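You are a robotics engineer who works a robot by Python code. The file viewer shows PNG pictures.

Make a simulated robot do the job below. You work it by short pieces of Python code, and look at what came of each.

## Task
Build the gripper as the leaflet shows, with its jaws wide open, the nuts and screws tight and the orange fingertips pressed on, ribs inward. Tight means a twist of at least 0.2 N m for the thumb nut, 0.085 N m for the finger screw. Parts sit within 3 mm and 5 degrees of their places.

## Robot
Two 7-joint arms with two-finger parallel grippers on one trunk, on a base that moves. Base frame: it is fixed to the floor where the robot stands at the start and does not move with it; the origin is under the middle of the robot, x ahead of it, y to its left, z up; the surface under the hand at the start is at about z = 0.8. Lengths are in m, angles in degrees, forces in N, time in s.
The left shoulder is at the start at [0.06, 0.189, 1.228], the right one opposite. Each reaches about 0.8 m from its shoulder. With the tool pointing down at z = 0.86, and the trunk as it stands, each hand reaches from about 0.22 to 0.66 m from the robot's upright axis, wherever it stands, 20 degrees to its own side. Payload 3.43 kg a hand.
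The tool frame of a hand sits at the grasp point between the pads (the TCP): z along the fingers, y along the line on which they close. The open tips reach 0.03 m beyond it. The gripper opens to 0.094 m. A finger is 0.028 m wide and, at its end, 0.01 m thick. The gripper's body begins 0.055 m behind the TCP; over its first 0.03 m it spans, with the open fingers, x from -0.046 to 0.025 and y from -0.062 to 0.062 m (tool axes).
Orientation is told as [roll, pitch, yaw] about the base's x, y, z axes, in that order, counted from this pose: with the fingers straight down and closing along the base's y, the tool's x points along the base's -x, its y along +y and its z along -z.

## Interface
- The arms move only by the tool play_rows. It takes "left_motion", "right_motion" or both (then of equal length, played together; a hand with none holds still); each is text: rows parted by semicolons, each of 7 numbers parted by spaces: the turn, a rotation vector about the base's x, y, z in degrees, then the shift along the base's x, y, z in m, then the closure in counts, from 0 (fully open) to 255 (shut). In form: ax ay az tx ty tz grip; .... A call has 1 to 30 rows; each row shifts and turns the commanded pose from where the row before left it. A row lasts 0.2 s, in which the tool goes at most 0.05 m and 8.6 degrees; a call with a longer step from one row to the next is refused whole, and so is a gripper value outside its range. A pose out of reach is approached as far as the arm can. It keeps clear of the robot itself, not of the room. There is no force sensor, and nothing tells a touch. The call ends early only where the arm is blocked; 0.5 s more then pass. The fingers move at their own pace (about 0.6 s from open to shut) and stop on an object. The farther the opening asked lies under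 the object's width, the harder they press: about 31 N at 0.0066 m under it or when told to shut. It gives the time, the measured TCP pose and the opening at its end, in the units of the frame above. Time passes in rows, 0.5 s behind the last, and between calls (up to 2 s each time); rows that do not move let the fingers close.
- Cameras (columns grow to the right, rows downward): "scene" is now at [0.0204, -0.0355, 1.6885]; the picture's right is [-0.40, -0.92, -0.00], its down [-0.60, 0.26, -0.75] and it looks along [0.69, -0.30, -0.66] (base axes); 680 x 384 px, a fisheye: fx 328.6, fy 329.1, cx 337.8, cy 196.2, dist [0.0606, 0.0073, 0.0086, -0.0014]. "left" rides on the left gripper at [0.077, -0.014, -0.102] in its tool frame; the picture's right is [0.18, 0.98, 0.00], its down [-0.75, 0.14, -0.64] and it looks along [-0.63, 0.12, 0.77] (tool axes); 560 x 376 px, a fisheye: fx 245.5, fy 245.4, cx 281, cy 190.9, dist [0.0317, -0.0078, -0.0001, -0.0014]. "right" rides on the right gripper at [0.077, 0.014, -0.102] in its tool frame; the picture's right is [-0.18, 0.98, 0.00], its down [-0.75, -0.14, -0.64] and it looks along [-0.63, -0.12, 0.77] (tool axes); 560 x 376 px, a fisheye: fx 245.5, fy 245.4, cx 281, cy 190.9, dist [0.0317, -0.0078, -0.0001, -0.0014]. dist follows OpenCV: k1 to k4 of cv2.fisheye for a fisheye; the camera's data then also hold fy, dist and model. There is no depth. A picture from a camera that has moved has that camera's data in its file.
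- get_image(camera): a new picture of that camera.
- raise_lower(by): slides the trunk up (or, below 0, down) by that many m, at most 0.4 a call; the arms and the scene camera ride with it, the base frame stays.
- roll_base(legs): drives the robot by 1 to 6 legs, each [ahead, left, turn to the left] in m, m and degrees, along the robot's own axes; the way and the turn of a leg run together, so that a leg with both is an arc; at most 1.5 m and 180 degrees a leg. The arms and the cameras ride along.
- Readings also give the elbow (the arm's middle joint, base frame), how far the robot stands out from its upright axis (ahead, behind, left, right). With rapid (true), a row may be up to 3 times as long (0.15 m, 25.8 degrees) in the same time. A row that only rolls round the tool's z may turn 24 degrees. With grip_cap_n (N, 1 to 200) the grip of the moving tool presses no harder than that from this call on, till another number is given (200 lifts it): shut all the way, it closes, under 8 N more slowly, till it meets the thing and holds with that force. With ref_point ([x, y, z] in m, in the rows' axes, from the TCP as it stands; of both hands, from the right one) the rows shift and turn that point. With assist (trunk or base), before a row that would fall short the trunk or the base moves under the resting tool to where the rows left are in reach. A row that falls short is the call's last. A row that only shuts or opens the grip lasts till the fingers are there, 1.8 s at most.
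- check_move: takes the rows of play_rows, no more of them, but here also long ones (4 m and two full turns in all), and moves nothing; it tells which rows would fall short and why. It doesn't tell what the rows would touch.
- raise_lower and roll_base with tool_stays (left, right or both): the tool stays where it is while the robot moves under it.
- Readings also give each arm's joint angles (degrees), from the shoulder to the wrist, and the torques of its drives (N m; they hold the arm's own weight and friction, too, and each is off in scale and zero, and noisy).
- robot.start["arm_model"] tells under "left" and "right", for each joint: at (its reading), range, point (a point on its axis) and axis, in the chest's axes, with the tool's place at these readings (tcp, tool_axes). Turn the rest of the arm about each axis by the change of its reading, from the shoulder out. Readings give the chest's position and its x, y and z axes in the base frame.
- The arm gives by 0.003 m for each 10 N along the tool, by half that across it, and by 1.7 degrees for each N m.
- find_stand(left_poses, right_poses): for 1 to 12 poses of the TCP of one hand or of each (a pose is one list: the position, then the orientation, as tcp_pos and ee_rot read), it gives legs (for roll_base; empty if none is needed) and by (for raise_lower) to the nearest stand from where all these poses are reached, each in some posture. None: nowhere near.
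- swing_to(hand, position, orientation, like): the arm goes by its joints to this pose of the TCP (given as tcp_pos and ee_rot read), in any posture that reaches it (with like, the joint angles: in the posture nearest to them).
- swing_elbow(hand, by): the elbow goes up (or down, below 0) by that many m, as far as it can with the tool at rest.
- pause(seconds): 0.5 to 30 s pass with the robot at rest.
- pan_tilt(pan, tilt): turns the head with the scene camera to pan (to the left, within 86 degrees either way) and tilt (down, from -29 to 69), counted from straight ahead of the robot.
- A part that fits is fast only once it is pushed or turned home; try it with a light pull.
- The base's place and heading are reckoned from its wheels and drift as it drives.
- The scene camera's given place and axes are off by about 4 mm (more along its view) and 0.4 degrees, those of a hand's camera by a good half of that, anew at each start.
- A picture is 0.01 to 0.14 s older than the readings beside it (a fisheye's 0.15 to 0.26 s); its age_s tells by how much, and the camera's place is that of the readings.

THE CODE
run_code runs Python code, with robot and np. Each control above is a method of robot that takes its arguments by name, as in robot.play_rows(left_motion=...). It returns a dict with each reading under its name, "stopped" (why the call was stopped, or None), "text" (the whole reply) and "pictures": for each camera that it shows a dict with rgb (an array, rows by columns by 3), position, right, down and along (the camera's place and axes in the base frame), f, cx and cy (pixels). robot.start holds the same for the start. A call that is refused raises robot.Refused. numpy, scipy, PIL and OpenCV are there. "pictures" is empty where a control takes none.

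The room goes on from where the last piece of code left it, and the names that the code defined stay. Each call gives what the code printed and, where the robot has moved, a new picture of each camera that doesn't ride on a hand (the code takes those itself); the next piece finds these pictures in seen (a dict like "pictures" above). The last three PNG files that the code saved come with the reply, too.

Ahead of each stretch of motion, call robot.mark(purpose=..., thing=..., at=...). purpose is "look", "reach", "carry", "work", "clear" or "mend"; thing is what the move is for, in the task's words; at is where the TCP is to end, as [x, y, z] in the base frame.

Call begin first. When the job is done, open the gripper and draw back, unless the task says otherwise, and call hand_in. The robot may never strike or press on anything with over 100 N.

Request:
begin()

```text
The code runs in /workdir/runs/start0.
time: 0.0
left_tcp_pos: [0.4999, 0.2269, 1.0792]
left_ee_rot: [0.0, 0.1, 0.0]
left_opening: 0.0939
left_joint angles: [5.0, 33.4, 10.8, 90.5, 0.0, 45.3, -5.0]
left_joint torques: [-0.36, -13.48, -9.91, -4.14, 0.06, 0.09, -0.02]
left_elbow: [0.282, 0.2057, 1.4504]
right_tcp_pos: [0.2391, -0.4989, 1.0786]
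right_ee_rot: [0.1, 0.2, 0.1]
right_opening: 0.0938
right_joint angles: [60.2, 15.1, 24.2, 104.3, 0.0, 36.4, -60.2]
right_joint torques: [-0.24, -9.2, -7.59, -4.12, -0.01, 0.11, 0.12]
right_elbow: [0.1446, -0.3365, 1.481]
trunk travel left (down, up): [-0.8, 0.19]
robot x, y, heading: [-0.0018, -0.0018, -0.2]
stands out: [0.546, 0.23, 0.289, 0.562]
chest position: [0.0015, -0.0009, 1.2266]
chest axes: [[1.0, 0.0, -0.0013], [0.0, 1.0, 0.0008], [0.0013, -0.0008, 1.0]]
head pan, tilt: [-23.7, 41.0]
at 0 s; pictures: scene
```

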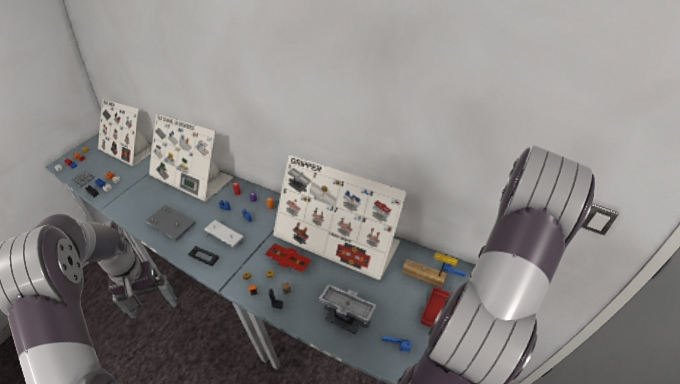

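```python
import numpy as np, cv2
from PIL import Image
print(robot.start.keys())
for k,v in robot.start.items():
    if k not in('pictures',): print(k, v if k!='text' else '')
p=robot.start['pictures']['scene']
print({k:v for k,v in p.items() if k!='rgb'})
im=Image.fromarray(p['rgb'])
im.crop((220,140,500,384)).resize((1400,1220),Image.LANCZOS).save('a.png')
r=robot.get_image(camera='left'); print(r['text'])
Image.fromarray(r['pictures']['left']['rgb']).resize((1120,752),Image.LANCZOS).save('b.png')
r=robot.get_image(camera='right'); print(r['text'])
Image.fromarray(r['pictures']['right']['rgb']).resize((1120,752),Image.LANCZOS).save('c.png')
print([m for m in dir(robot) if not m.startswith('_')])
```

```text
dict_keys(['stopped', 'text', 'time', 'left_tcp_pos', 'left_ee_rot', 'left_opening', 'left_joint angles', 'left_joint torques', 'left_elbow', 'right_tcp_pos', 'right_ee_rot', 'right_opening', 'right_joint angles', 'right_joint torques', 'right_elbow', 'trunk travel left (down, up)', 'robot x, y, heading', 'stands out', 'chest position', 'chest axes', 'head pan, tilt', 'pictures', 'arm_model'])
stopped None
text 
time 0.0
left_tcp_pos [0.4999, 0.2269, 1.0792]
left_ee_rot [0.0, 0.1, 0.0]
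left_opening 0.0939
left_joint angles [5.0, 33.4, 10.8, 90.5, 0.0, 45.3, -5.0]
left_joint torques [-0.36, -13.48, -9.91, -4.14, 0.06, 0.09, -0.02]
left_elbow [0.282, 0.2057, 1.4504]
right_tcp_pos [0.2391, -0.4989, 1.0786]
right_ee_rot [0.1, 0.2, 0.1]
right_opening 0.0938
right_joint angles [60.2, 15.1, 24.2, 104.3, 0.0, 36.4, -60.2]
right_joint torques [-0.24, -9.2, -7.59, -4.12, -0.01, 0.11, 0.12]
right_elbow [0.1446, -0.3365, 1.481]
trunk travel left (down, up) [-0.8, 0.19]
robot x, y, heading [-0.0018, -0.0018, -0.2]
stands out [0.546, 0.23, 0.289, 0.562]
chest position [0.0015, -0.0009, 1.2266]
chest axes [[1.0, 0.0, -0.0013], [0.0, 1.0, 0.0008], [0.0013, -0.0008, 1.0]]
head pan, tilt [-23.7, 41.0]
arm_model {'left': {'at': [5.04, 33.37, 10.8, 90.46, 0.0, 45.34, -5.04], 'range': [[-129.0, 129.0], [-18.0, 155.0], [-26.0, 95.0], [2.0, 147.0], [-164.0, 164.0], [-115.0, 55.0], [-172.0, 172.0]], 'point': [[0.0585, 0.1897, -0.0997], [0.0584, 0.1898, 0.0003], [0.1452, 0.1975, 0.133], [0.28, 0.2095, 0.2229], [0.3657, 0.217, 0.1869], [0.4963, 0.2284, 0.0578], [0.4964, 0.2284, -0.0122]], 'axis': [[-0.0013, 0.0008, 1.0], [-0.0879, 0.9961, -0.0009], [-0.0879, 0.9961, -0.0009], [-0.0879, 0.9961, -0.0009], [-0.7098, -0.062, 0.7017], [-0.0878, 0.9961, -0.0008], [-0.0017, 0.0007, 1.0]], 'slides': [False, False, False, False, False, False, False], 'tcp': [0.4966, 0.2283, -0.1472], 'tool_axes': [[-1.0, 0.0, -0.0017], [0.0, 1.0, -0.0007], [0.0017, -0.0007, -1.0]]}, 'right': {'at': [60.21, 15.06, 24.21, 104.3, 0.03, 36.42, -60.24], 'range': [[-129.0, 129.0], [-18.0, 155.0], [-26.0, 95.0], [2.0, 147.0], [-164.0, 164.0], [-115.0, 55.0], [-172.0, 172.0]], 'point': [[0.0585, -0.188, -0.0994], [0.0584, -0.1879, 0.0006], [0.0787, -0.2236, 0.154], [0.1418, -0.334, 0.2551], [0.1812, -0.4029, 0.2062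], [0.2357, -0.4978, 0.0583], [0.2358, -0.4978, -0.0117]], 'axis': [[0.0013, -0.0008, -1.0], [0.8679, 0.4967, 0.0008], [0.8679, 0.4967, 0.0008], [0.8679, 0.4967, 0.0008], [0.296, -0.516, -0.8038], [0.8681, 0.4964, 0.001], [0.0016, -0.0008, -1.0]], 'slides': [False, False, False, False, False, False, False], 'tcp': [0.236, -0.4979, -0.1467], 'tool_axes': [[-1.0, -0.0001, -0.0016], [-0.0001, 1.0, -0.0008], [0.0016, -0.0008, -1.0]]}}
{'position': array([ 0.0204, -0.0355,  1.6885]), 'right': array([-4.017e-01, -9.158e-01, -2.000e-04]), 'down': array([-0.6013,  0.2639, -0.7541]), 'along': array([ 0.6907, -0.3029, -0.6567]), 'f': 328.6, 'cx': 337.8, 'cy': 196.2, 'fy': 329.1, 'dist': array([ 0.0606,  0.0073,  0.0086, -0.0014]), 'model': 'fisheye', 'age_s': 0.211}
taken
taken
['Refused', 'start']
at 0 s; pictures: a.png, b.png, c.png
```

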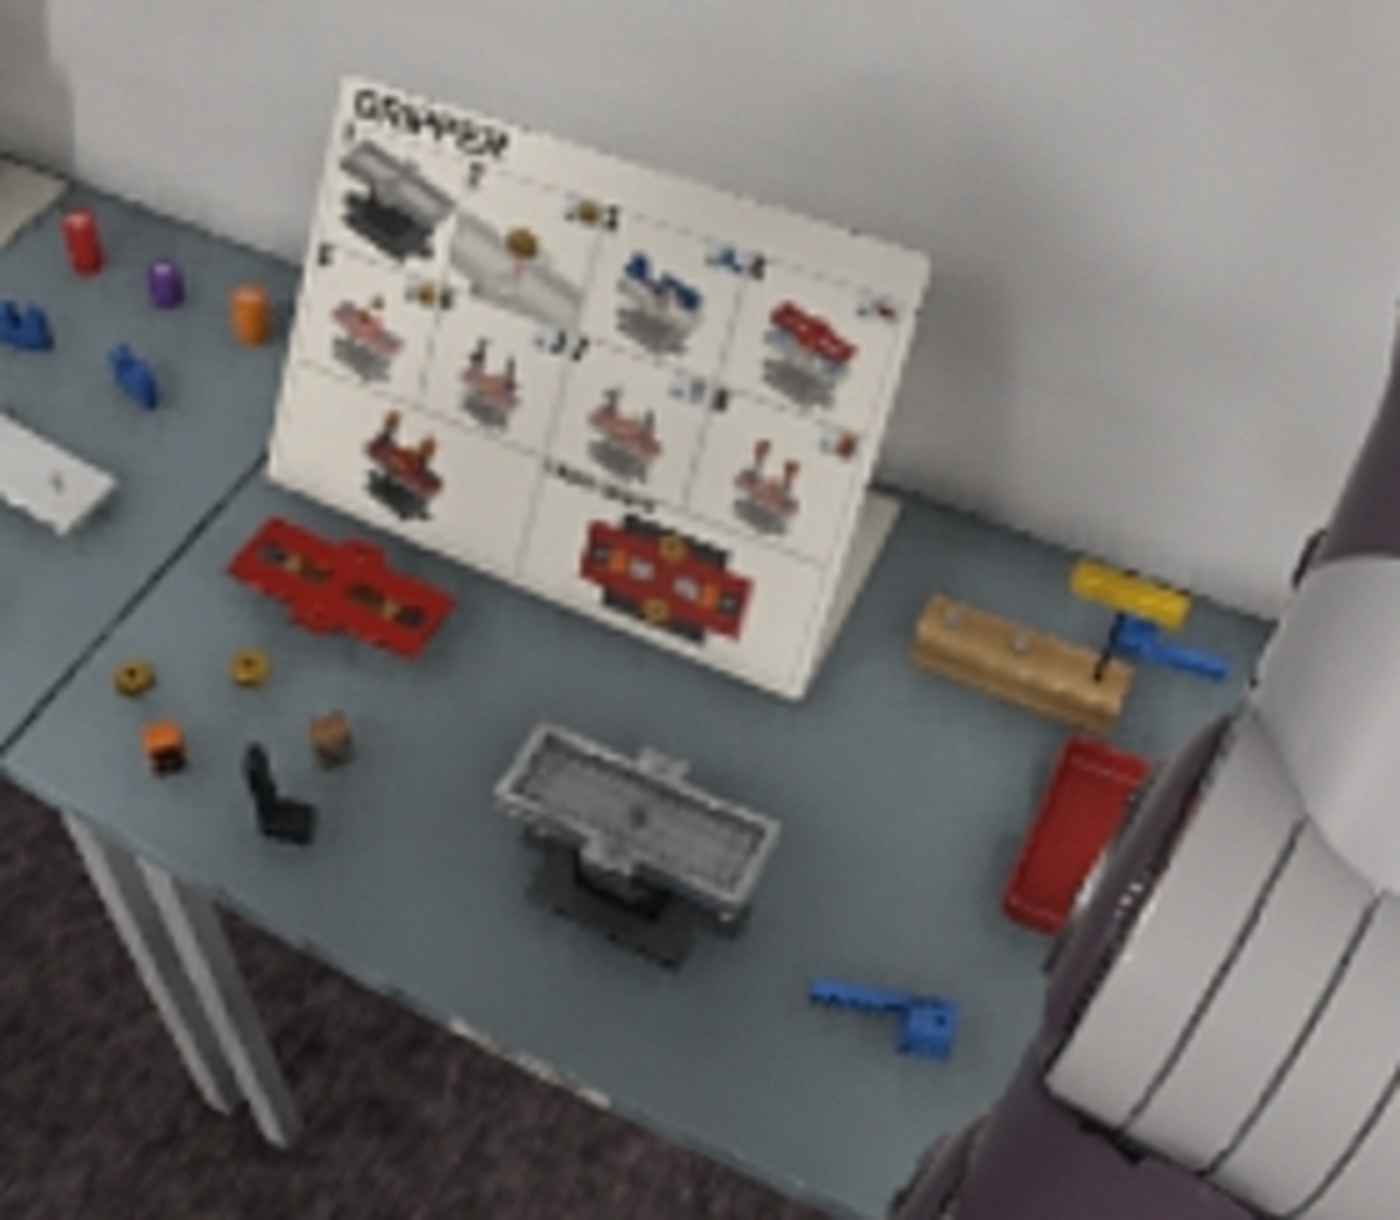

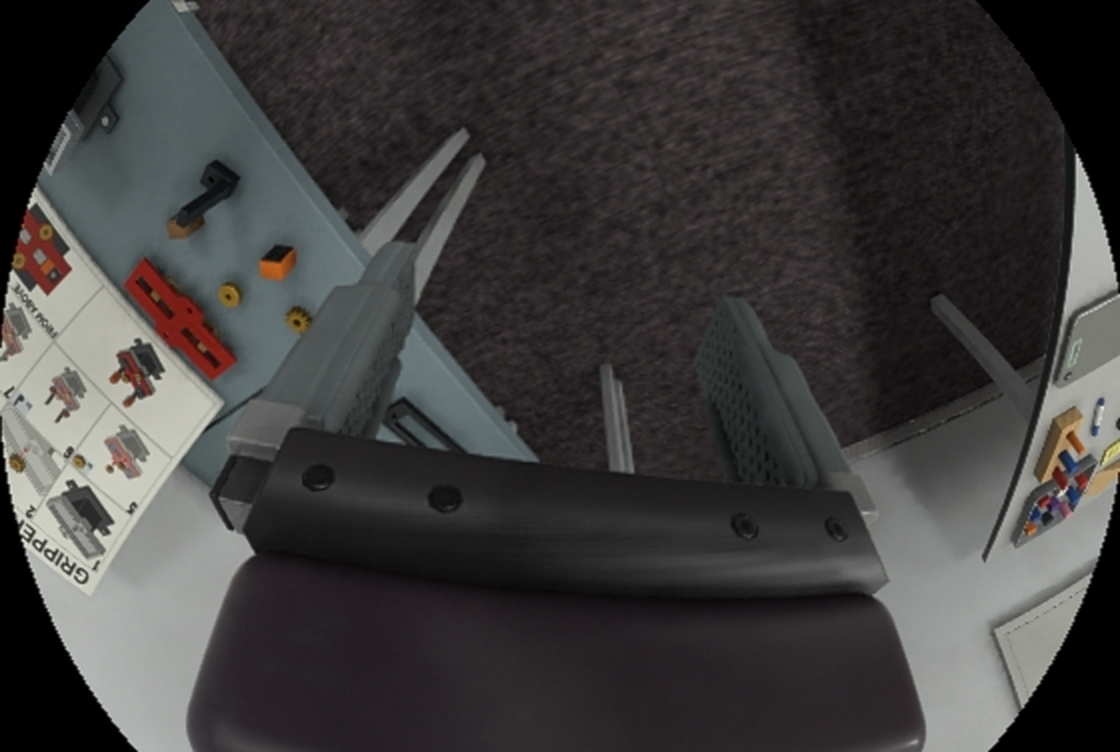

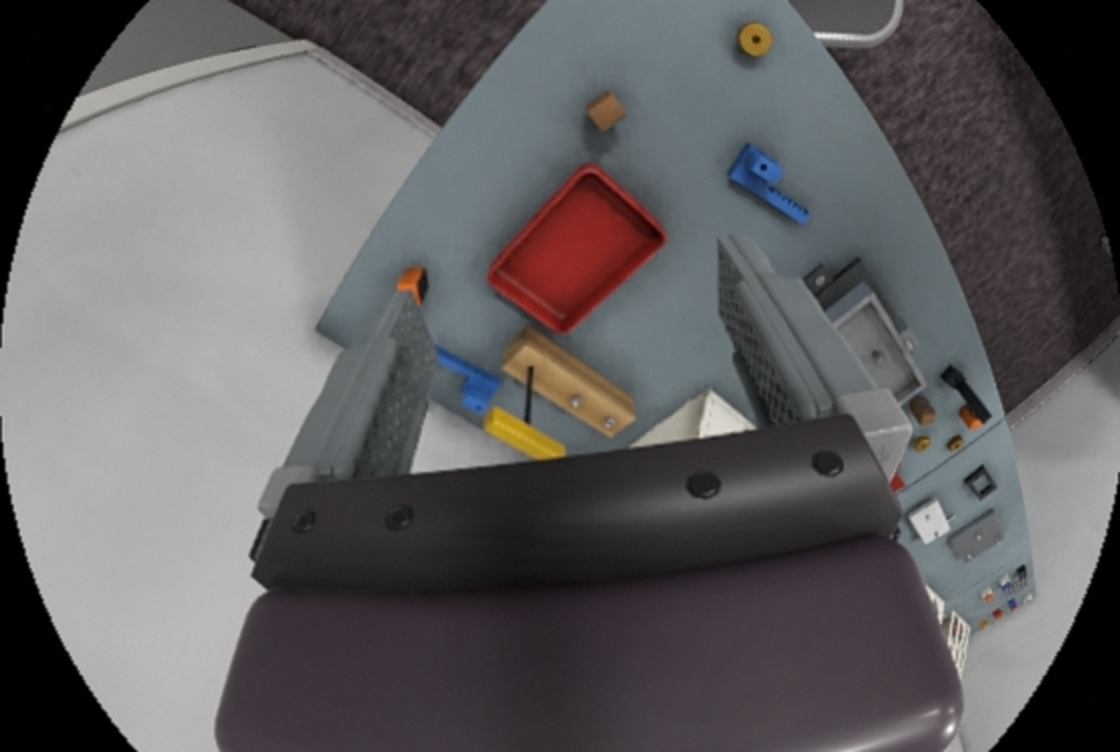

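```python
import numpy as np, cv2, pickle
from PIL import Image, ImageDraw
from scipy.spatial.transform import Rotation as Rot
from scipy.optimize import least_squares
np.set_printoptions(precision=4, suppress=True, linewidth=150)
def Kof(p): return np.array([[p['f'],0,p['cx']],[0,p.get('fy',p['f']),p['cy']],[0,0,1.]])
def Rc(p):
    M=np.stack([p['right'],p['down'],p['along']],1).astype(float)
    U,_,V=np.linalg.svd(M); return U@V
def ray(p,uv):
    uv=np.atleast_2d(np.array(uv,float))
    x=(uv[:,0]-p['cx'])/p['f']; y=(uv[:,1]-p['cy'])/p['fy']
    td=np.hypot(x,y); k=p['dist']; t=td.copy()
    for i in range(15):
        t2=t*t
        f=t*(1+k[0]*t2+k[1]*t2**2+k[2]*t2**3+k[3]*t2**4)-td
        d=1+3*k[0]*t2+5*k[1]*t2**2+7*k[2]*t2**3+9*k[3]*t2**4
        t=t-f/d
    s=np.sin(t)/np.maximum(td,1e-9)
    d=np.stack([x*s,y*s,np.cos(t)],1)
    return d@Rc(p).T
def proj(p,P):
    P=np.array(P,float); sh=P.shape; P=P.reshape(-1,3)
    c=(P-p['position'])@Rc(p)
    r=np.hypot(c[:,0],c[:,1]); t=np.arctan2(r,c[:,2]); k=p['dist']; t2=t*t
    td=t*(1+k[0]*t2+k[1]*t2**2+k[2]*t2**3+k[3]*t2**4)
    s=td/np.maximum(r,1e-12)
    return np.stack([p['cx']+p['f']*c[:,0]*s,p['cy']+p['fy']*c[:,1]*s],1).reshape(sh[:-1]+(2,))
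def onz(p,uv,z):
    d=ray(p,uv); t=(z-p['position'][2])/d[:,2]
    o=p['position']+d*t[:,None]
    return o[0] if np.ndim(uv)==1 else o
def tri(obs):
    A=np.zeros((3,3));b=np.zeros(3)
    for p,uv in obs:
        d=ray(p,uv)[0]; M=np.eye(3)-np.outer(d,d); A+=M;b+=M@p['position']
    X=np.linalg.solve(A,b)
    return X,[np.round(proj(p,X)-uv,1) for p,uv in obs]
S0=robot.start['pictures']['scene']
L0=robot.get_image(camera='left')['pictures']['left']
R0=robot.get_image(camera='right')['pictures']['right']
def sc(u,v): return (220+(u+.5)/5-.5,140+(v+.5)/5-.5)
def h2(u,v): return ((u+.5)/2-.5,(v+.5)/2-.5)
print('gear',tri([(S0,sc(133,677)),(L0,h2(299,320)),(R0,h2(955,443))]))
print('nut',tri([(S0,sc(249,666)),(L0,h2(230,294)),(R0,h2(922,443))]))
print('pin',tri([(S0,sc(640,815)),(R0,h2(877,353))]))
print('screw1',tri([(S0,sc(954,617)),(R0,h2(610,423))]))
print('screw2',tri([(S0,sc(1022,641)),(R0,h2(577,401))]))
print('rack hole',tri([(S0,sc(940,1020)),(R0,h2(764,167))]))
print('leaflet corner',tri([(S0,sc(270,475)),(L0,h2(222,403))]))
print('leaflet corner top',tri([(S0,sc(343,75)),(L0,h2(92,595))]))
for n,uv in dict(edge1=sc(0,765),edge2=sc(880,1215),back1=sc(900,500),back2=sc(1270,625),lf1=sc(270,475),lf2=sc(800,698)).items(): print(n,onz(S0,uv,0.8))
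for n,uv in dict(nut2=h2(755,40),cube=h2(606,110),tip=h2(413,283),corner=h2(317,328),tray=h2(577,250)).items(): print(n,onz(R0,uv,0.81))
```

```text
gear (array([ 0.7032, -0.0017,  0.8031]), [array([-0.9,  2. ]), array([-0.3, -1.3]), array([-1. ,  2.8])])
nut (array([ 0.6794, -0.0772,  0.8071]), [array([-0.7,  2.1]), array([-0.1, -1.2]), array([-1.1,  3.1])])
pin (array([ 0.4425, -0.2511,  0.872 ]), [array([0.2, 2.6]), array([-0.7,  4. ])])
screw1 (array([ 0.5099, -0.5058,  0.8386]), [array([-0.4,  1.9]), array([-1.2,  3. ])])
screw2 (array([ 0.4708, -0.5326,  0.8435]), [array([-0.3,  2.1]), array([-1.3,  3.4])])
rack hole (array([ 0.275 , -0.3564,  0.8368]), [array([0.7, 1.6]), array([0.3, 3.2])])
leaflet corner (array([ 0.856 , -0.1433,  0.7964]), [array([0. , 0.1]), array([0. , 0.2])])
leaflet corner top (array([ 0.9499, -0.2558,  1.0609]), [array([-0.2, -0.2]), array([-0.1, -0.3])])
edge1 [0.6754 0.0933 0.8   ]
edge2 [ 0.206  -0.2839  0.8   ]
back1 [ 0.6461 -0.5542  0.8   ]
back2 [ 0.4323 -0.7333  0.8   ]
lf1 [ 0.8532 -0.1429  0.8   ]
lf2 [ 0.525  -0.4049  0.8   ]
nut2 [ 0.178  -0.3491  0.81  ]
cube [ 0.2199 -0.4649  0.81  ]
tip [ 0.3304 -0.6504  0.81  ]
corner [ 0.3537 -0.7651  0.81  ]
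tray [ 0.3291 -0.5053  0.81  ]
at 0 s; pictures: none, as the robot has not moved
```

```python
AM=robot.start['arm_model']
def fk_chest(side,q,full=False):
    m=AM[side]; R=np.eye(3); t=np.zeros(3); pts=[]; axs=[]
    for i in range(7):
        a=np.array(m['axis'][i]); a=a/np.linalg.norm(a); p=np.array(m['point'][i])
        pts.append(R@p+t); axs.append(R@a)
        Ri=Rot.from_rotvec(a*np.radians(q[i]-m['at'][i])).as_matrix()
        t=R@(p-Ri@p)+t; R=R@Ri
    P=R@np.array(m['tcp'])+t; T=R@np.array(m['tool_axes']).T
    return (P,T,np.array(pts),np.array(axs)) if full else (P,T)
D0=np.diag([-1.,1,-1])
def rpy2R(r): return Rot.from_euler('xyz',r,degrees=True).as_matrix()@D0
def R2rpy(R): return Rot.from_matrix(R@D0.T).as_euler('xyz',degrees=True)
def ik(side,P,R,q0=None):
    m=AM[side]; lo,hi=np.array(m['range']).T
    q0=np.array(m['at'] if q0 is None else q0,float)
    def f(q):
        p,T=fk_chest(side,q)
        return np.r_[(p-P)*1000,Rot.from_matrix(T@R.T).as_rotvec()*200,(q-q0)*1e-3]
    s=least_squares(f,np.clip(q0,lo+1e-3,hi-1e-3),bounds=(lo,hi),max_nfev=60)
    return s.x,np.linalg.norm(s.fun[:6])
for r in [0.55,0.58,0.6,0.62,0.64]:
  for dz in [0,-0.1,-0.2]:
    q,e=ik('right',np.array([0.0585+r,-0.188,0.815-1.2266-dz]),rpy2R([0,0,0]),[0,60,10,40,0,45,0]); print(r,dz,np.round(q),round(e,1))
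for x in [0.28,0.32,0.36]:
  for dz in [0,-0.1]:
    q,e=ik('right',np.array([x,0,0.9-1.2266-dz]),rpy2R([0,0,0]),[-30,30,10,90,0,45,0]); print('near',x,dz,np.round(q),round(e,1))
print('floor outline',[onz(R0,h2(*uv),0.25) for uv in [(820,38),(890,30),(897,5)]])
print('wall foot',[onz(R0,h2(*uv),0.0) for uv in [(310,42),(440,125),(230,2)]])
nb=np.array([np.cos(np.radians(-51.2)),np.sin(np.radians(-51.2)),0]); tb=np.array([-nb[1],nb[0],0])
def nt(P): return np.array([P@nb,P@tb,P[2]])
print('rack2',nt(tri([(S0,sc(1224,668)),(R0,h2(437,352))])[0]),nt(onz(R0,h2(480,395),0.82)))
print('key',nt(tri([(S0,sc(1130,592)),(R0,h2(525,437))])[0]))
```

```text
0.55 0 [-0. 98.  1. 26.  0. 55. -0.] 0.0
0.55 -0.1 [-0. 72. 13. 41.  0. 53. -0.] 0.0
0.55 -0.2 [  0.  69. -12.  67.   0.  55.  -0.] 4.4
0.58 0 [ -0. 107. -12.  27.   0.  55.  -0.] 16.9
0.58 -0.1 [ -0.  88. -12.  47.   0.  55.  -0.] 9.2
0.58 -0.2 [  0.  72. -12.  61.   0.  55.  -0.] 17.4
0.6 0 [ -0. 108. -12.  23.   0.  55.  -0.] 29.9
0.6 -0.1 [ -0.  90. -12.  42.   0.  55.  -0.] 19.8
0.6 -0.2 [  0.  75. -12.  56.   0.  55.  -0.] 26.5
0.62 0 [ -0. 110. -12.  20.   0.  55.  -0.] 43.6
0.62 -0.1 [ -0.  92. -12.  38.   0.  55.  -0.] 30.9
0.62 -0.2 [  0.  77. -12.  52.   0.  55.  -0.] 36.0
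0.64 0 [ -0. 109. -12.  20.   0.  52.  -0.] 57.7
0.64 -0.1 [ -0.  94. -12.  33.   0.  55.  -0.] 42.7
0.64 -0.2 [  0.  79. -12.  47.   0.  55.  -0.] 45.9
near 0.28 0 [-40.  41.  26. 114.  -3.  -2.  43.] 0.0
near 0.28 -0.1 [-40.  19.  28. 119.   0.  14.  40.] 0.0
near 0.32 0 [-36.  39.  32. 104.   1.   6.  35.] 0.0
near 0.32 -0.1 [-36.  23.  26. 113.   0.  18.  35.] 0.0
near 0.36 0 [-32.  42.  29.  98.   0.  11.  32.] 0.0
near 0.36 -0.1 [-32.  28.  23. 106.   0.  23.  32.] 0.0
floor outline [array([ 0.2002, -0.0097,  0.25  ]), array([0.1751, 0.152 , 0.25  ]), array([0.1213, 0.1715, 0.25  ])]
wall foot [array([ 0.0029, -1.056 ,  0.    ]), array([ 0.303, -0.805,  0.   ]), array([-0.1931, -1.235 ,  0.    ])]
rack2 [ 0.7539 -0.0966  0.8342] [ 0.7741 -0.0342  0.82  ]
key [ 0.7158 -0.0194  0.9174]
at 0 s; pictures: none, as the robot has not moved
```

```python
robot.mark(purpose="look",thing="the way to the bench with the gripper kit",at=[0.4999,0.2269,1.0792])
r=robot.pan_tilt(pan=0,tilt=62); print(r['text'])
```

```text
time: 1.3
left_tcp_pos: [0.5001, 0.2264, 1.0795]
left_ee_rot: [0.1, 0.1, 0.0]
left_opening: 0.0939
left_joint angles: [5.0, 33.4, 10.8, 90.4, -0.1, 45.5, -4.9]
left_joint torques: [-0.37, -13.38, -9.94, -4.18, 0.04, 0.09, -0.01]
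left_elbow: [0.282, 0.2057, 1.4504]
right_tcp_pos: [0.2393, -0.4993, 1.0786]
right_ee_rot: [0.2, 0.2, 0.1]
right_opening: 0.0938
right_joint angles: [60.2, 15.2, 24.2, 104.2, 0.0, 36.6, -60.2]
right_joint torques: [-0.16, -9.15, -7.46, -4.16, 0.0, 0.11, 0.11]
right_elbow: [0.1428, -0.3376, 1.48]
trunk travel left (down, up): [-0.8, 0.19]
robot x, y, heading: [-0.0018, -0.0018, -0.2]
stands out: [0.546, 0.23, 0.288, 0.562]
chest position: [0.0015, -0.0009, 1.2266]
chest axes: [[1.0, 0.0, -0.0013], [0.0, 1.0, 0.0008], [0.0013, -0.0008, 1.0]]
head pan, tilt: [0.0, 62.0]
at 1 s; pictures: scene
```

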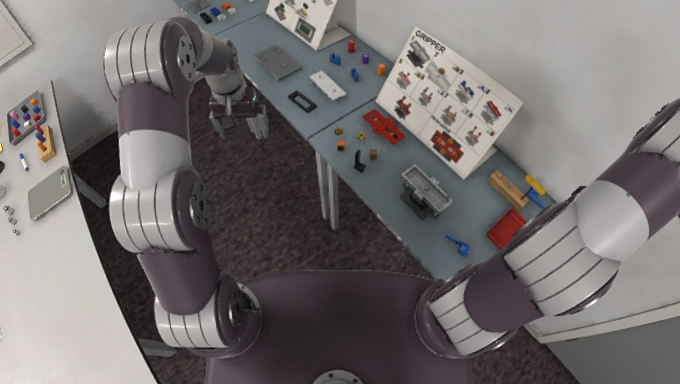

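```python
S1=seen['scene']
tgt=0.14*nb+0.18*tb
th=np.radians(-51.0)
V=np.array([[np.sin(th)/th,-(1-np.cos(th))/th],[(1-np.cos(th))/th,np.sin(th)/th]])
al=np.linalg.solve(V,tgt[:2]); print(tgt,al)
robot.mark(purpose="reach",thing="stand in front of the gripper kit",at=list(np.round(tgt+0.5*nb+0.227*tb+[0,0,1.079],3)))
r=robot.roll_base(legs=[[float(al[0]),float(al[1]),-51.0]]); print(r['text'])
L1=robot.get_image(camera='left')['pictures']['left']
R1=robot.get_image(camera='right')['pictures']['right']
Image.fromarray(L1['rgb']).rotate(180).resize((1400,940),Image.LANCZOS).save('b.png')
Image.fromarray(R1['rgb']).rotate(180).resize((1400,940),Image.LANCZOS).save('c.png')
```

```text
[0.228  0.0037 0.    ] [0.2111 0.1049]
time: 4.0
left_tcp_pos: [0.7268, -0.2414, 1.0795]
left_ee_rot: [0.0, 0.1, -50.7]
left_opening: 0.0939
left_joint angles: [5.0, 33.3, 10.8, 90.5, -0.1, 45.4, -5.0]
left_joint torques: [-0.27, -13.06, -10.31, -4.25, 0.1, 0.17, -0.06]
left_elbow: [0.5747, -0.085, 1.4539]
right_tcp_pos: [-0.0009, -0.4999, 1.0793]
right_ee_rot: [0.1, 0.1, -50.7]
right_opening: 0.0938
right_joint angles: [60.3, 15.1, 24.2, 104.2, 0.0, 36.5, -60.4]
right_joint torques: [-0.51, -8.79, -7.87, -4.31, -0.06, 0.19, 0.14]
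right_elbow: [0.0663, -0.3214, 1.4799]
trunk travel left (down, up): [-0.8, 0.19]
robot x, y, heading: [0.2353, 0.0026, -50.6]
stands out: [0.545, 0.255, 0.289, 0.562]
chest position: [0.2365, 0.0, 1.2277]
chest axes: [[0.6339, -0.7734, -0.0012], [0.7734, 0.6339, 0.0006], [0.0002, -0.0013, 1.0]]
head pan, tilt: [0.0, 62.0]
at 4 s; pictures: scene, b.png, c.png
```

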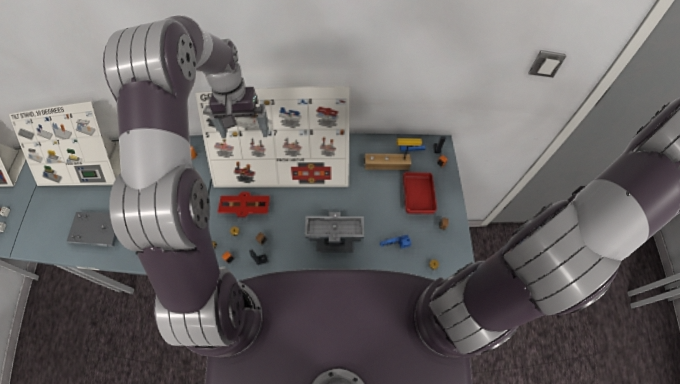

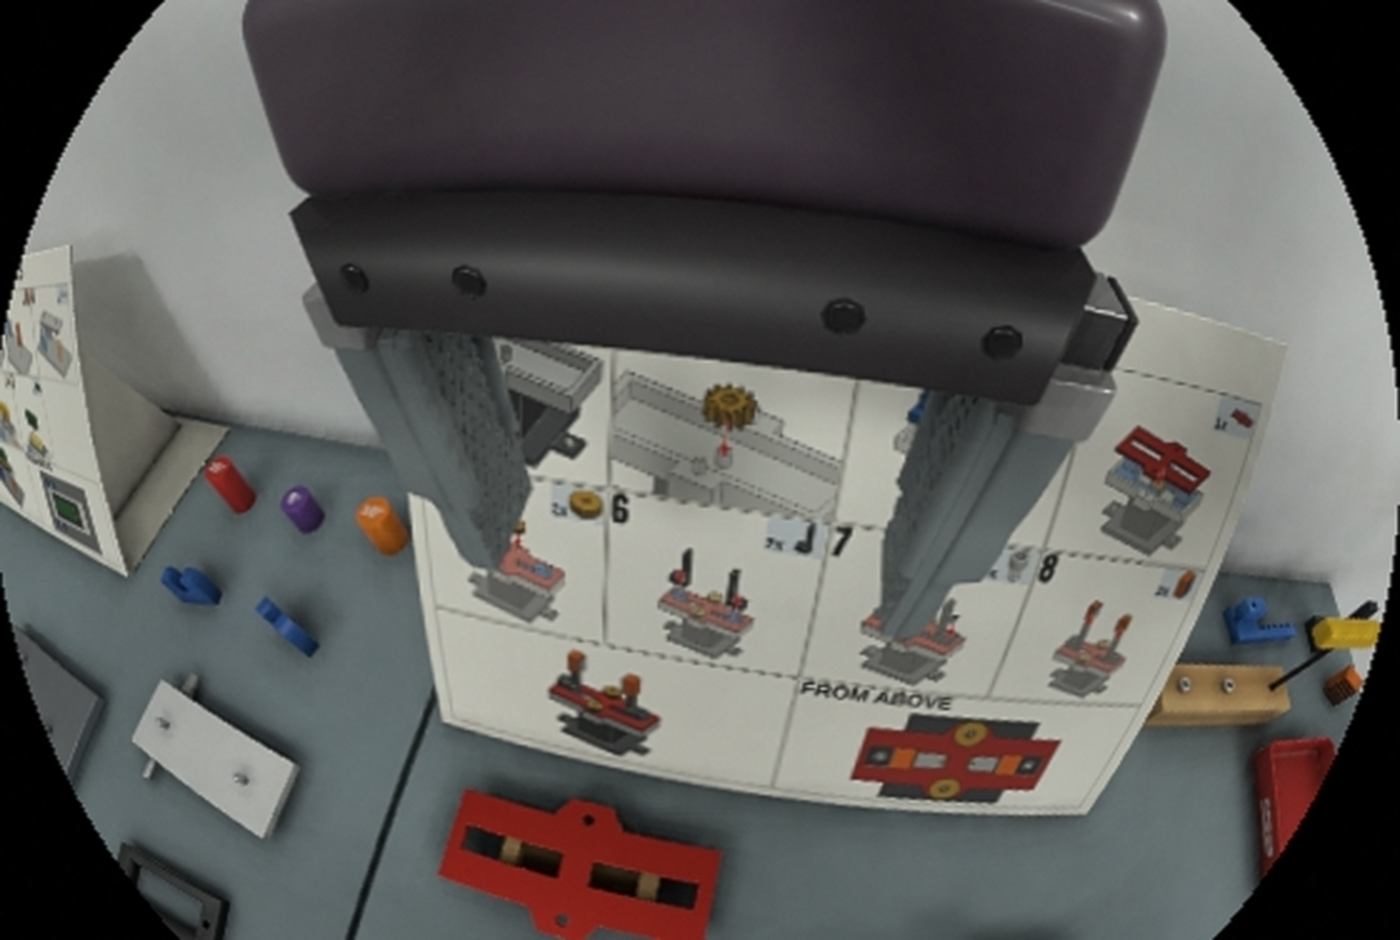

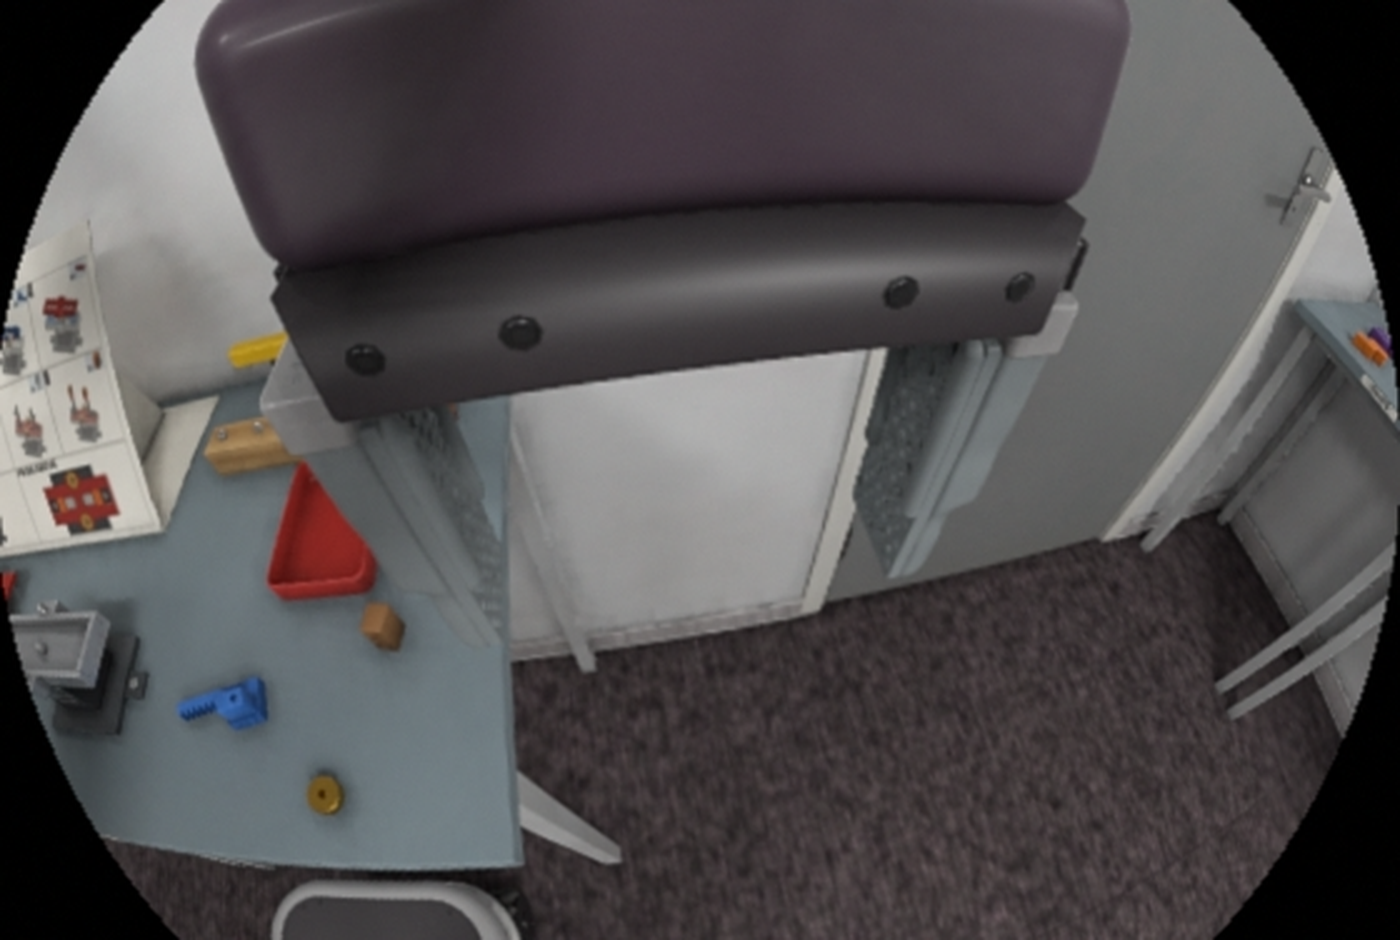

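```python
S2=seen['scene']
HD=-51.0
RW=Rot.from_euler('z',HD,degrees=True).as_matrix(); OW=np.array([0.2353,0.0026,0])
def b2w(P): return (np.array(P,float)-OW)@RW
def w2b(P): return np.array(P,float)@RW.T+OW
def camW(p):
    q=dict(p); q['position']=b2w(p['position'])
    for k in('right','down','along'): q[k]=np.array(p[k])@RW
    return q
S2w,L1w,R1w=camW(S2),camW(L1),camW(R1)
def warp(p,O,U,V,w,h,interp=cv2.INTER_CUBIC):
    uu,vv=np.meshgrid(np.arange(w),np.arange(h))
    P=np.array(O)+uu[...,None]*np.array(U)+vv[...,None]*np.array(V)
    m=proj(p,P).astype(np.float32)
    return cv2.remap(p['rgb'],m[...,0],m[...,1],interp)
def hr(u,v,s=2.5): return (559-((u+.5)/s-.5),375-((v+.5)/s-.5))
Image.fromarray(S2['rgb']).crop((185,80,485,290)).resize((1500,1050),Image.LANCZOS).save('a.png')
BL=tri([(S2w,(212,187)),(L1w,hr(441,721))]);BR=tri([(S2w,(349,186)),(L1w,hr(1086,814)),(R1w,hr(162,530))]);TR=tri([(S2w,(349,87)),(L1w,hr(1286,345)),(R1w,hr(90,222))])
print(BL,BR,TR,sep='\n')
U=(BR[0]-BL[0]);V=(BR[0]-TR[0]);TL=TR[0]-U
Image.fromarray(warp(L1w,TL,U/1600,V/1130,1600,1130)).save('b.png')
LEAF=(TL,U,V)
```

```text
(array([0.4843, 0.3896, 0.8177]), [array([-0.5, -0.1]), array([-0.9, -0.4])])
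(array([ 0.4888, -0.0282,  0.8033]), [array([-1.3,  2.2]), array([-1.1, -0.1]), array([-0.8,  2.7])])
(array([ 0.6407, -0.0247,  1.0609]), [array([-0.8,  1.4]), array([ 1. , -2.8]), array([-0.4,  3.4])])
at 4 s; pictures: a.png, b.png
```

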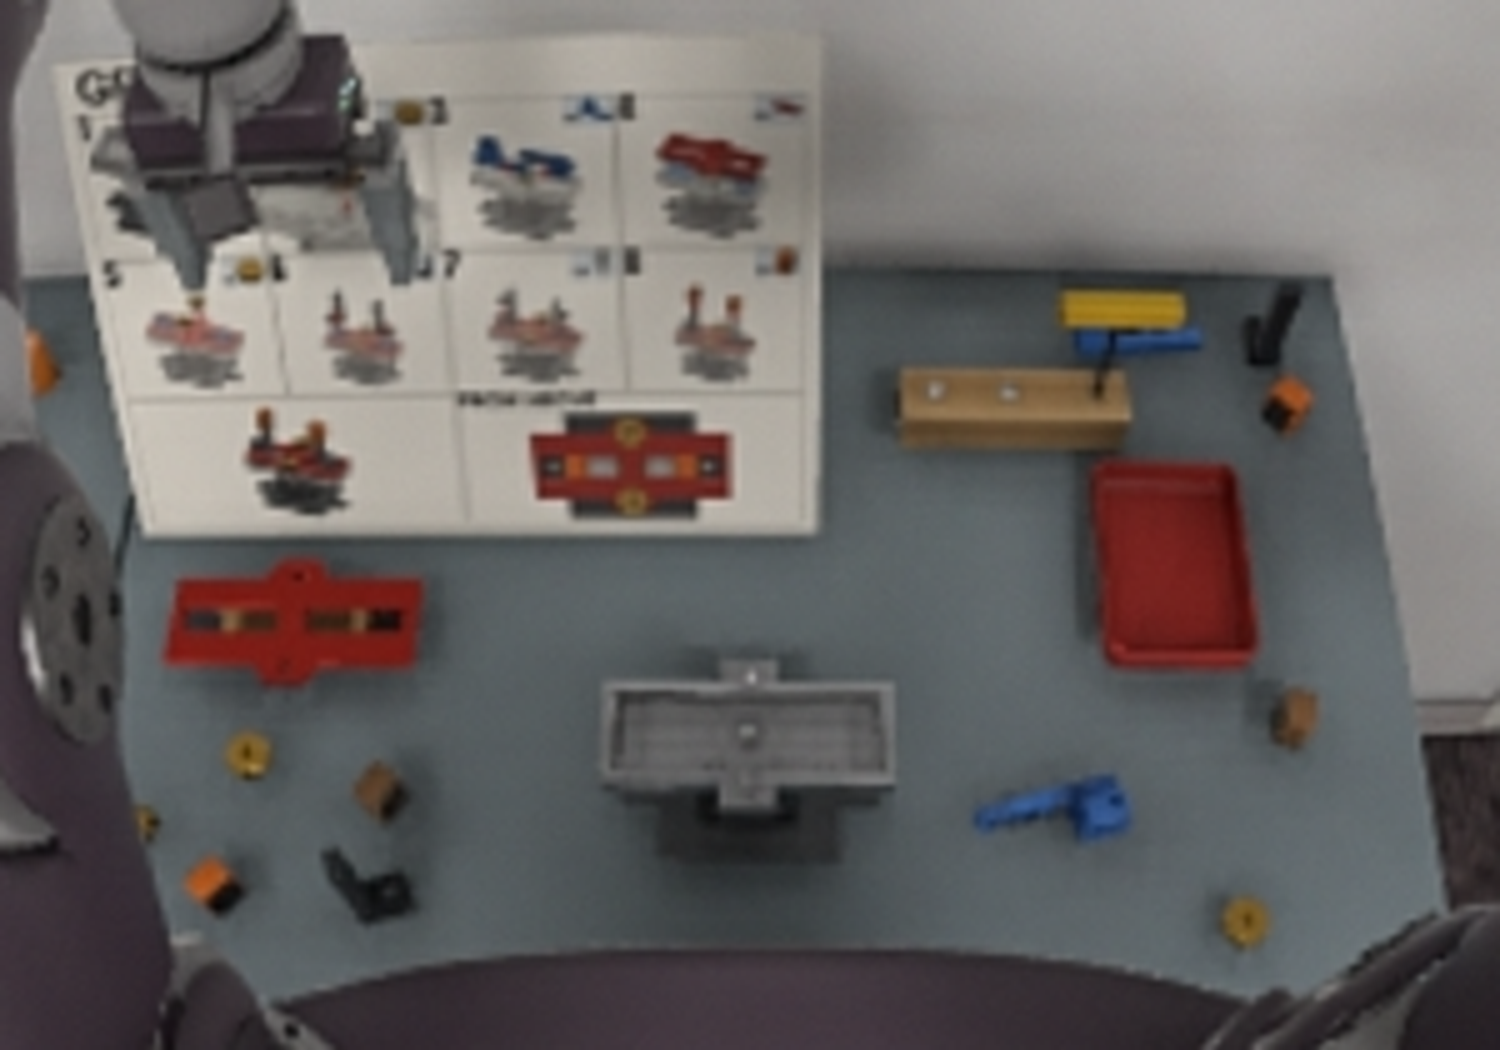

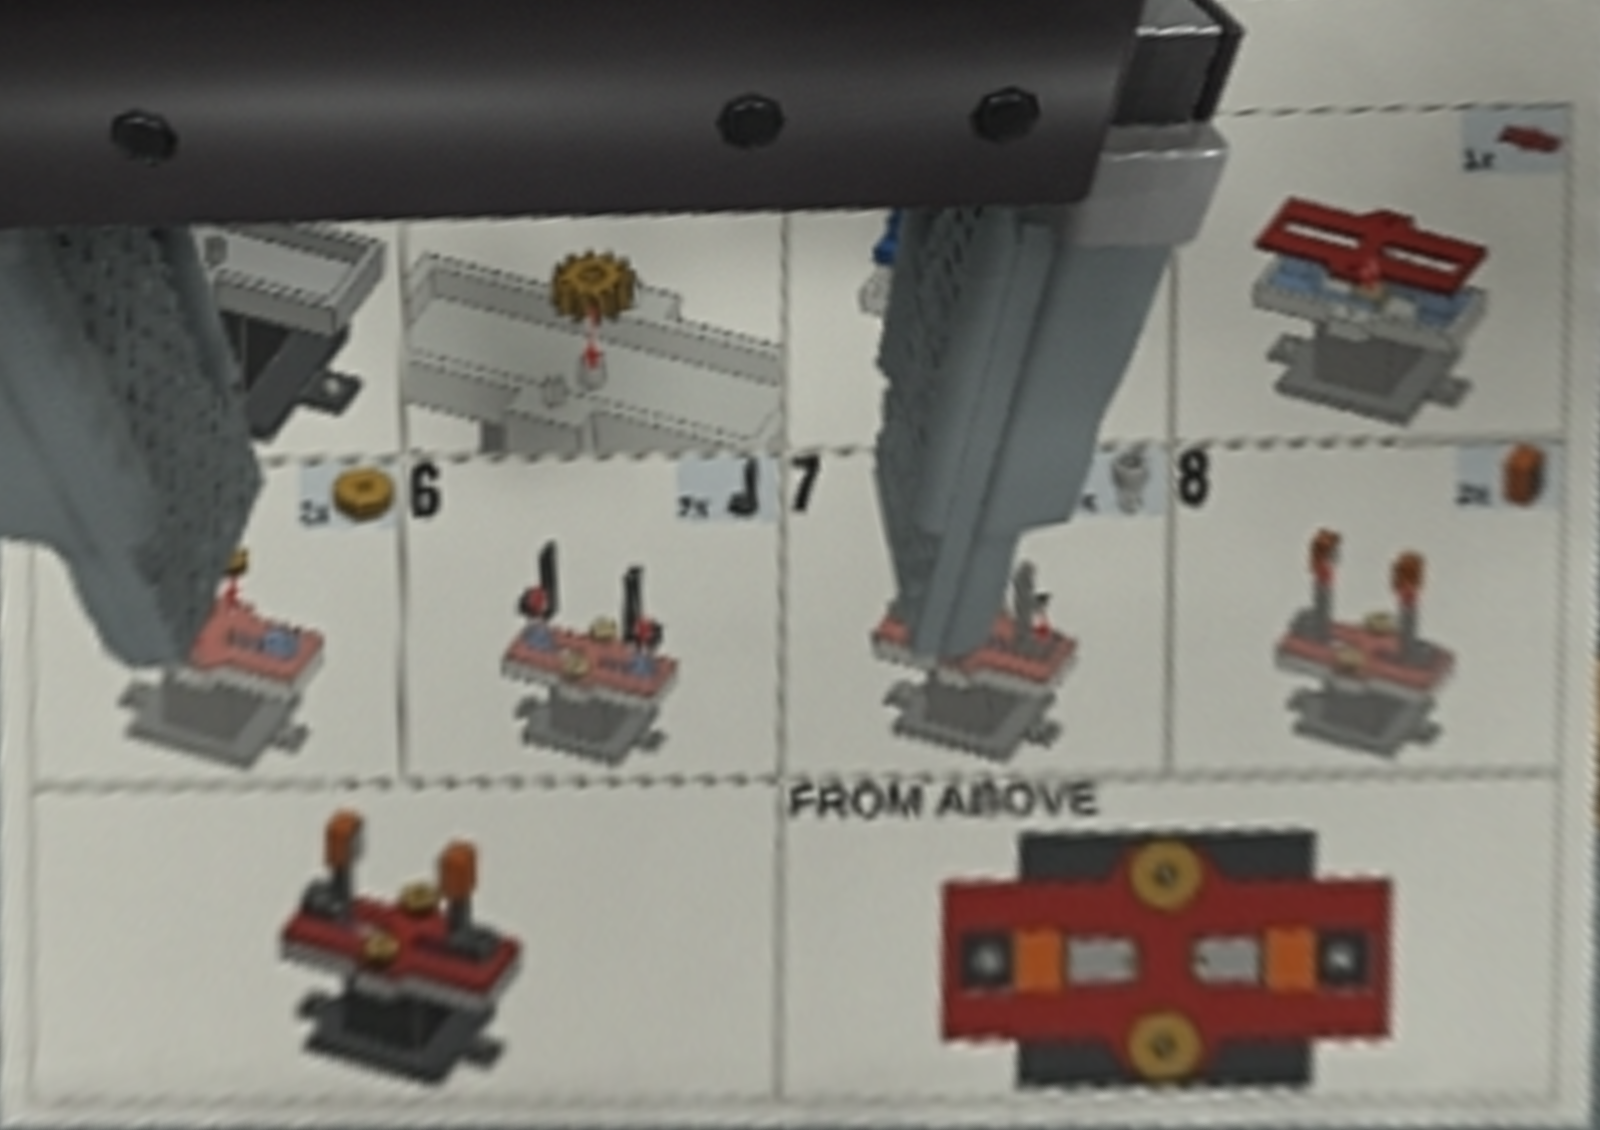

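```python
def s2(u,v): return (185+(u+.5)/5-.5,80+(v+.5)/5-.5)
for n,(uv,z) in dict(gear=((143,822),.81),nut1=((248,752),.81),tipL=((210,875),.83),brownL=((378,780),.83),fingL=((388,885),.815),cover=((293,620),.825),pin=((748,730),.875),studF=((751,677),.885),studN=((746,788),.885),hTL=((603,683),.875),hTR=((895,683),.875),hBL=((603,783),.875),hBR=((895,783),.875),rack1=((1113,798),.83),rack1end=((980,818),.81),nut2=((1246,920),.81),brownR=((1298,710),.83),tipR=((1292,392),.83),fingR=((1262,335),.815),key=((1122,305),.92),keyfoot=((1100,392),.835),sc1=((936,390),.84),sc2=((1009,392),.84),rack2end=((1200,338),.81),tray=((1175,560),.82),corner=((1335,277),.8)).items():
    print(n,onz(S2w,s2(*uv),z))
def top(p,x0,x1,y0,y1,z,res=0.0005):
    w=int(round((y1-y0)/res));h=int(round((x1-x0)/res))
    return warp(p,[x1,y1,z],[0,-res,0],[-res,0,0],w,h)
Image.fromarray(top(S2w,0.2,0.72,-0.45,0.45,0.81,0.0006)).save('a.png')
# leaflet step 3 from the start picture and the scene picture
TL,U,V=LEAF
a=warp(S2w,TL+U*0.45+V*0.05,U*0.3/600,V*0.4/560,600,560)
Image.fromarray(a).save('b.png')
Image.fromarray(L1['rgb']).rotate(180).crop((440,210,560,376)).resize((960,1328),Image.LANCZOS).save('c.png')
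```

```text
gear [0.3029 0.3543 0.81  ]
nut1 [0.3473 0.297  0.81  ]
tipL [0.2668 0.3021 0.83  ]
brownL [0.3244 0.2132 0.83  ]
fingL [0.2692 0.2054 0.815 ]
cover [0.4243 0.2764 0.825 ]
pin [0.3375 0.01   0.875 ]
studF [0.3631 0.0086 0.885 ]
studN [0.3017 0.0105 0.885 ]
hTL [0.3637 0.0865 0.875 ]
hTR [ 0.3645 -0.067   0.875 ]
hBL [0.3075 0.0839 0.875 ]
hBR [ 0.3084 -0.0654  0.875 ]
rack1 [ 0.3163 -0.188   0.83  ]
rack1end [ 0.3126 -0.1171  0.81  ]
nut2 [ 0.2516 -0.2616  0.81  ]
brownR [ 0.3677 -0.3002  0.83  ]
tipR [ 0.5852 -0.3297  0.83  ]
fingR [ 0.6405 -0.3225  0.815 ]
key [ 0.5808 -0.2021  0.92  ]
keyfoot [ 0.5786 -0.2036  0.835 ]
sc1 [ 0.575  -0.1012  0.84  ]
sc2 [ 0.5741 -0.1459  0.84  ]
rack2end [ 0.6403 -0.2814  0.81  ]
tray [ 0.4693 -0.2413  0.82  ]
corner [ 0.7036 -0.3897  0.8   ]
at 4 s; pictures: a.png, b.png, c.png
```

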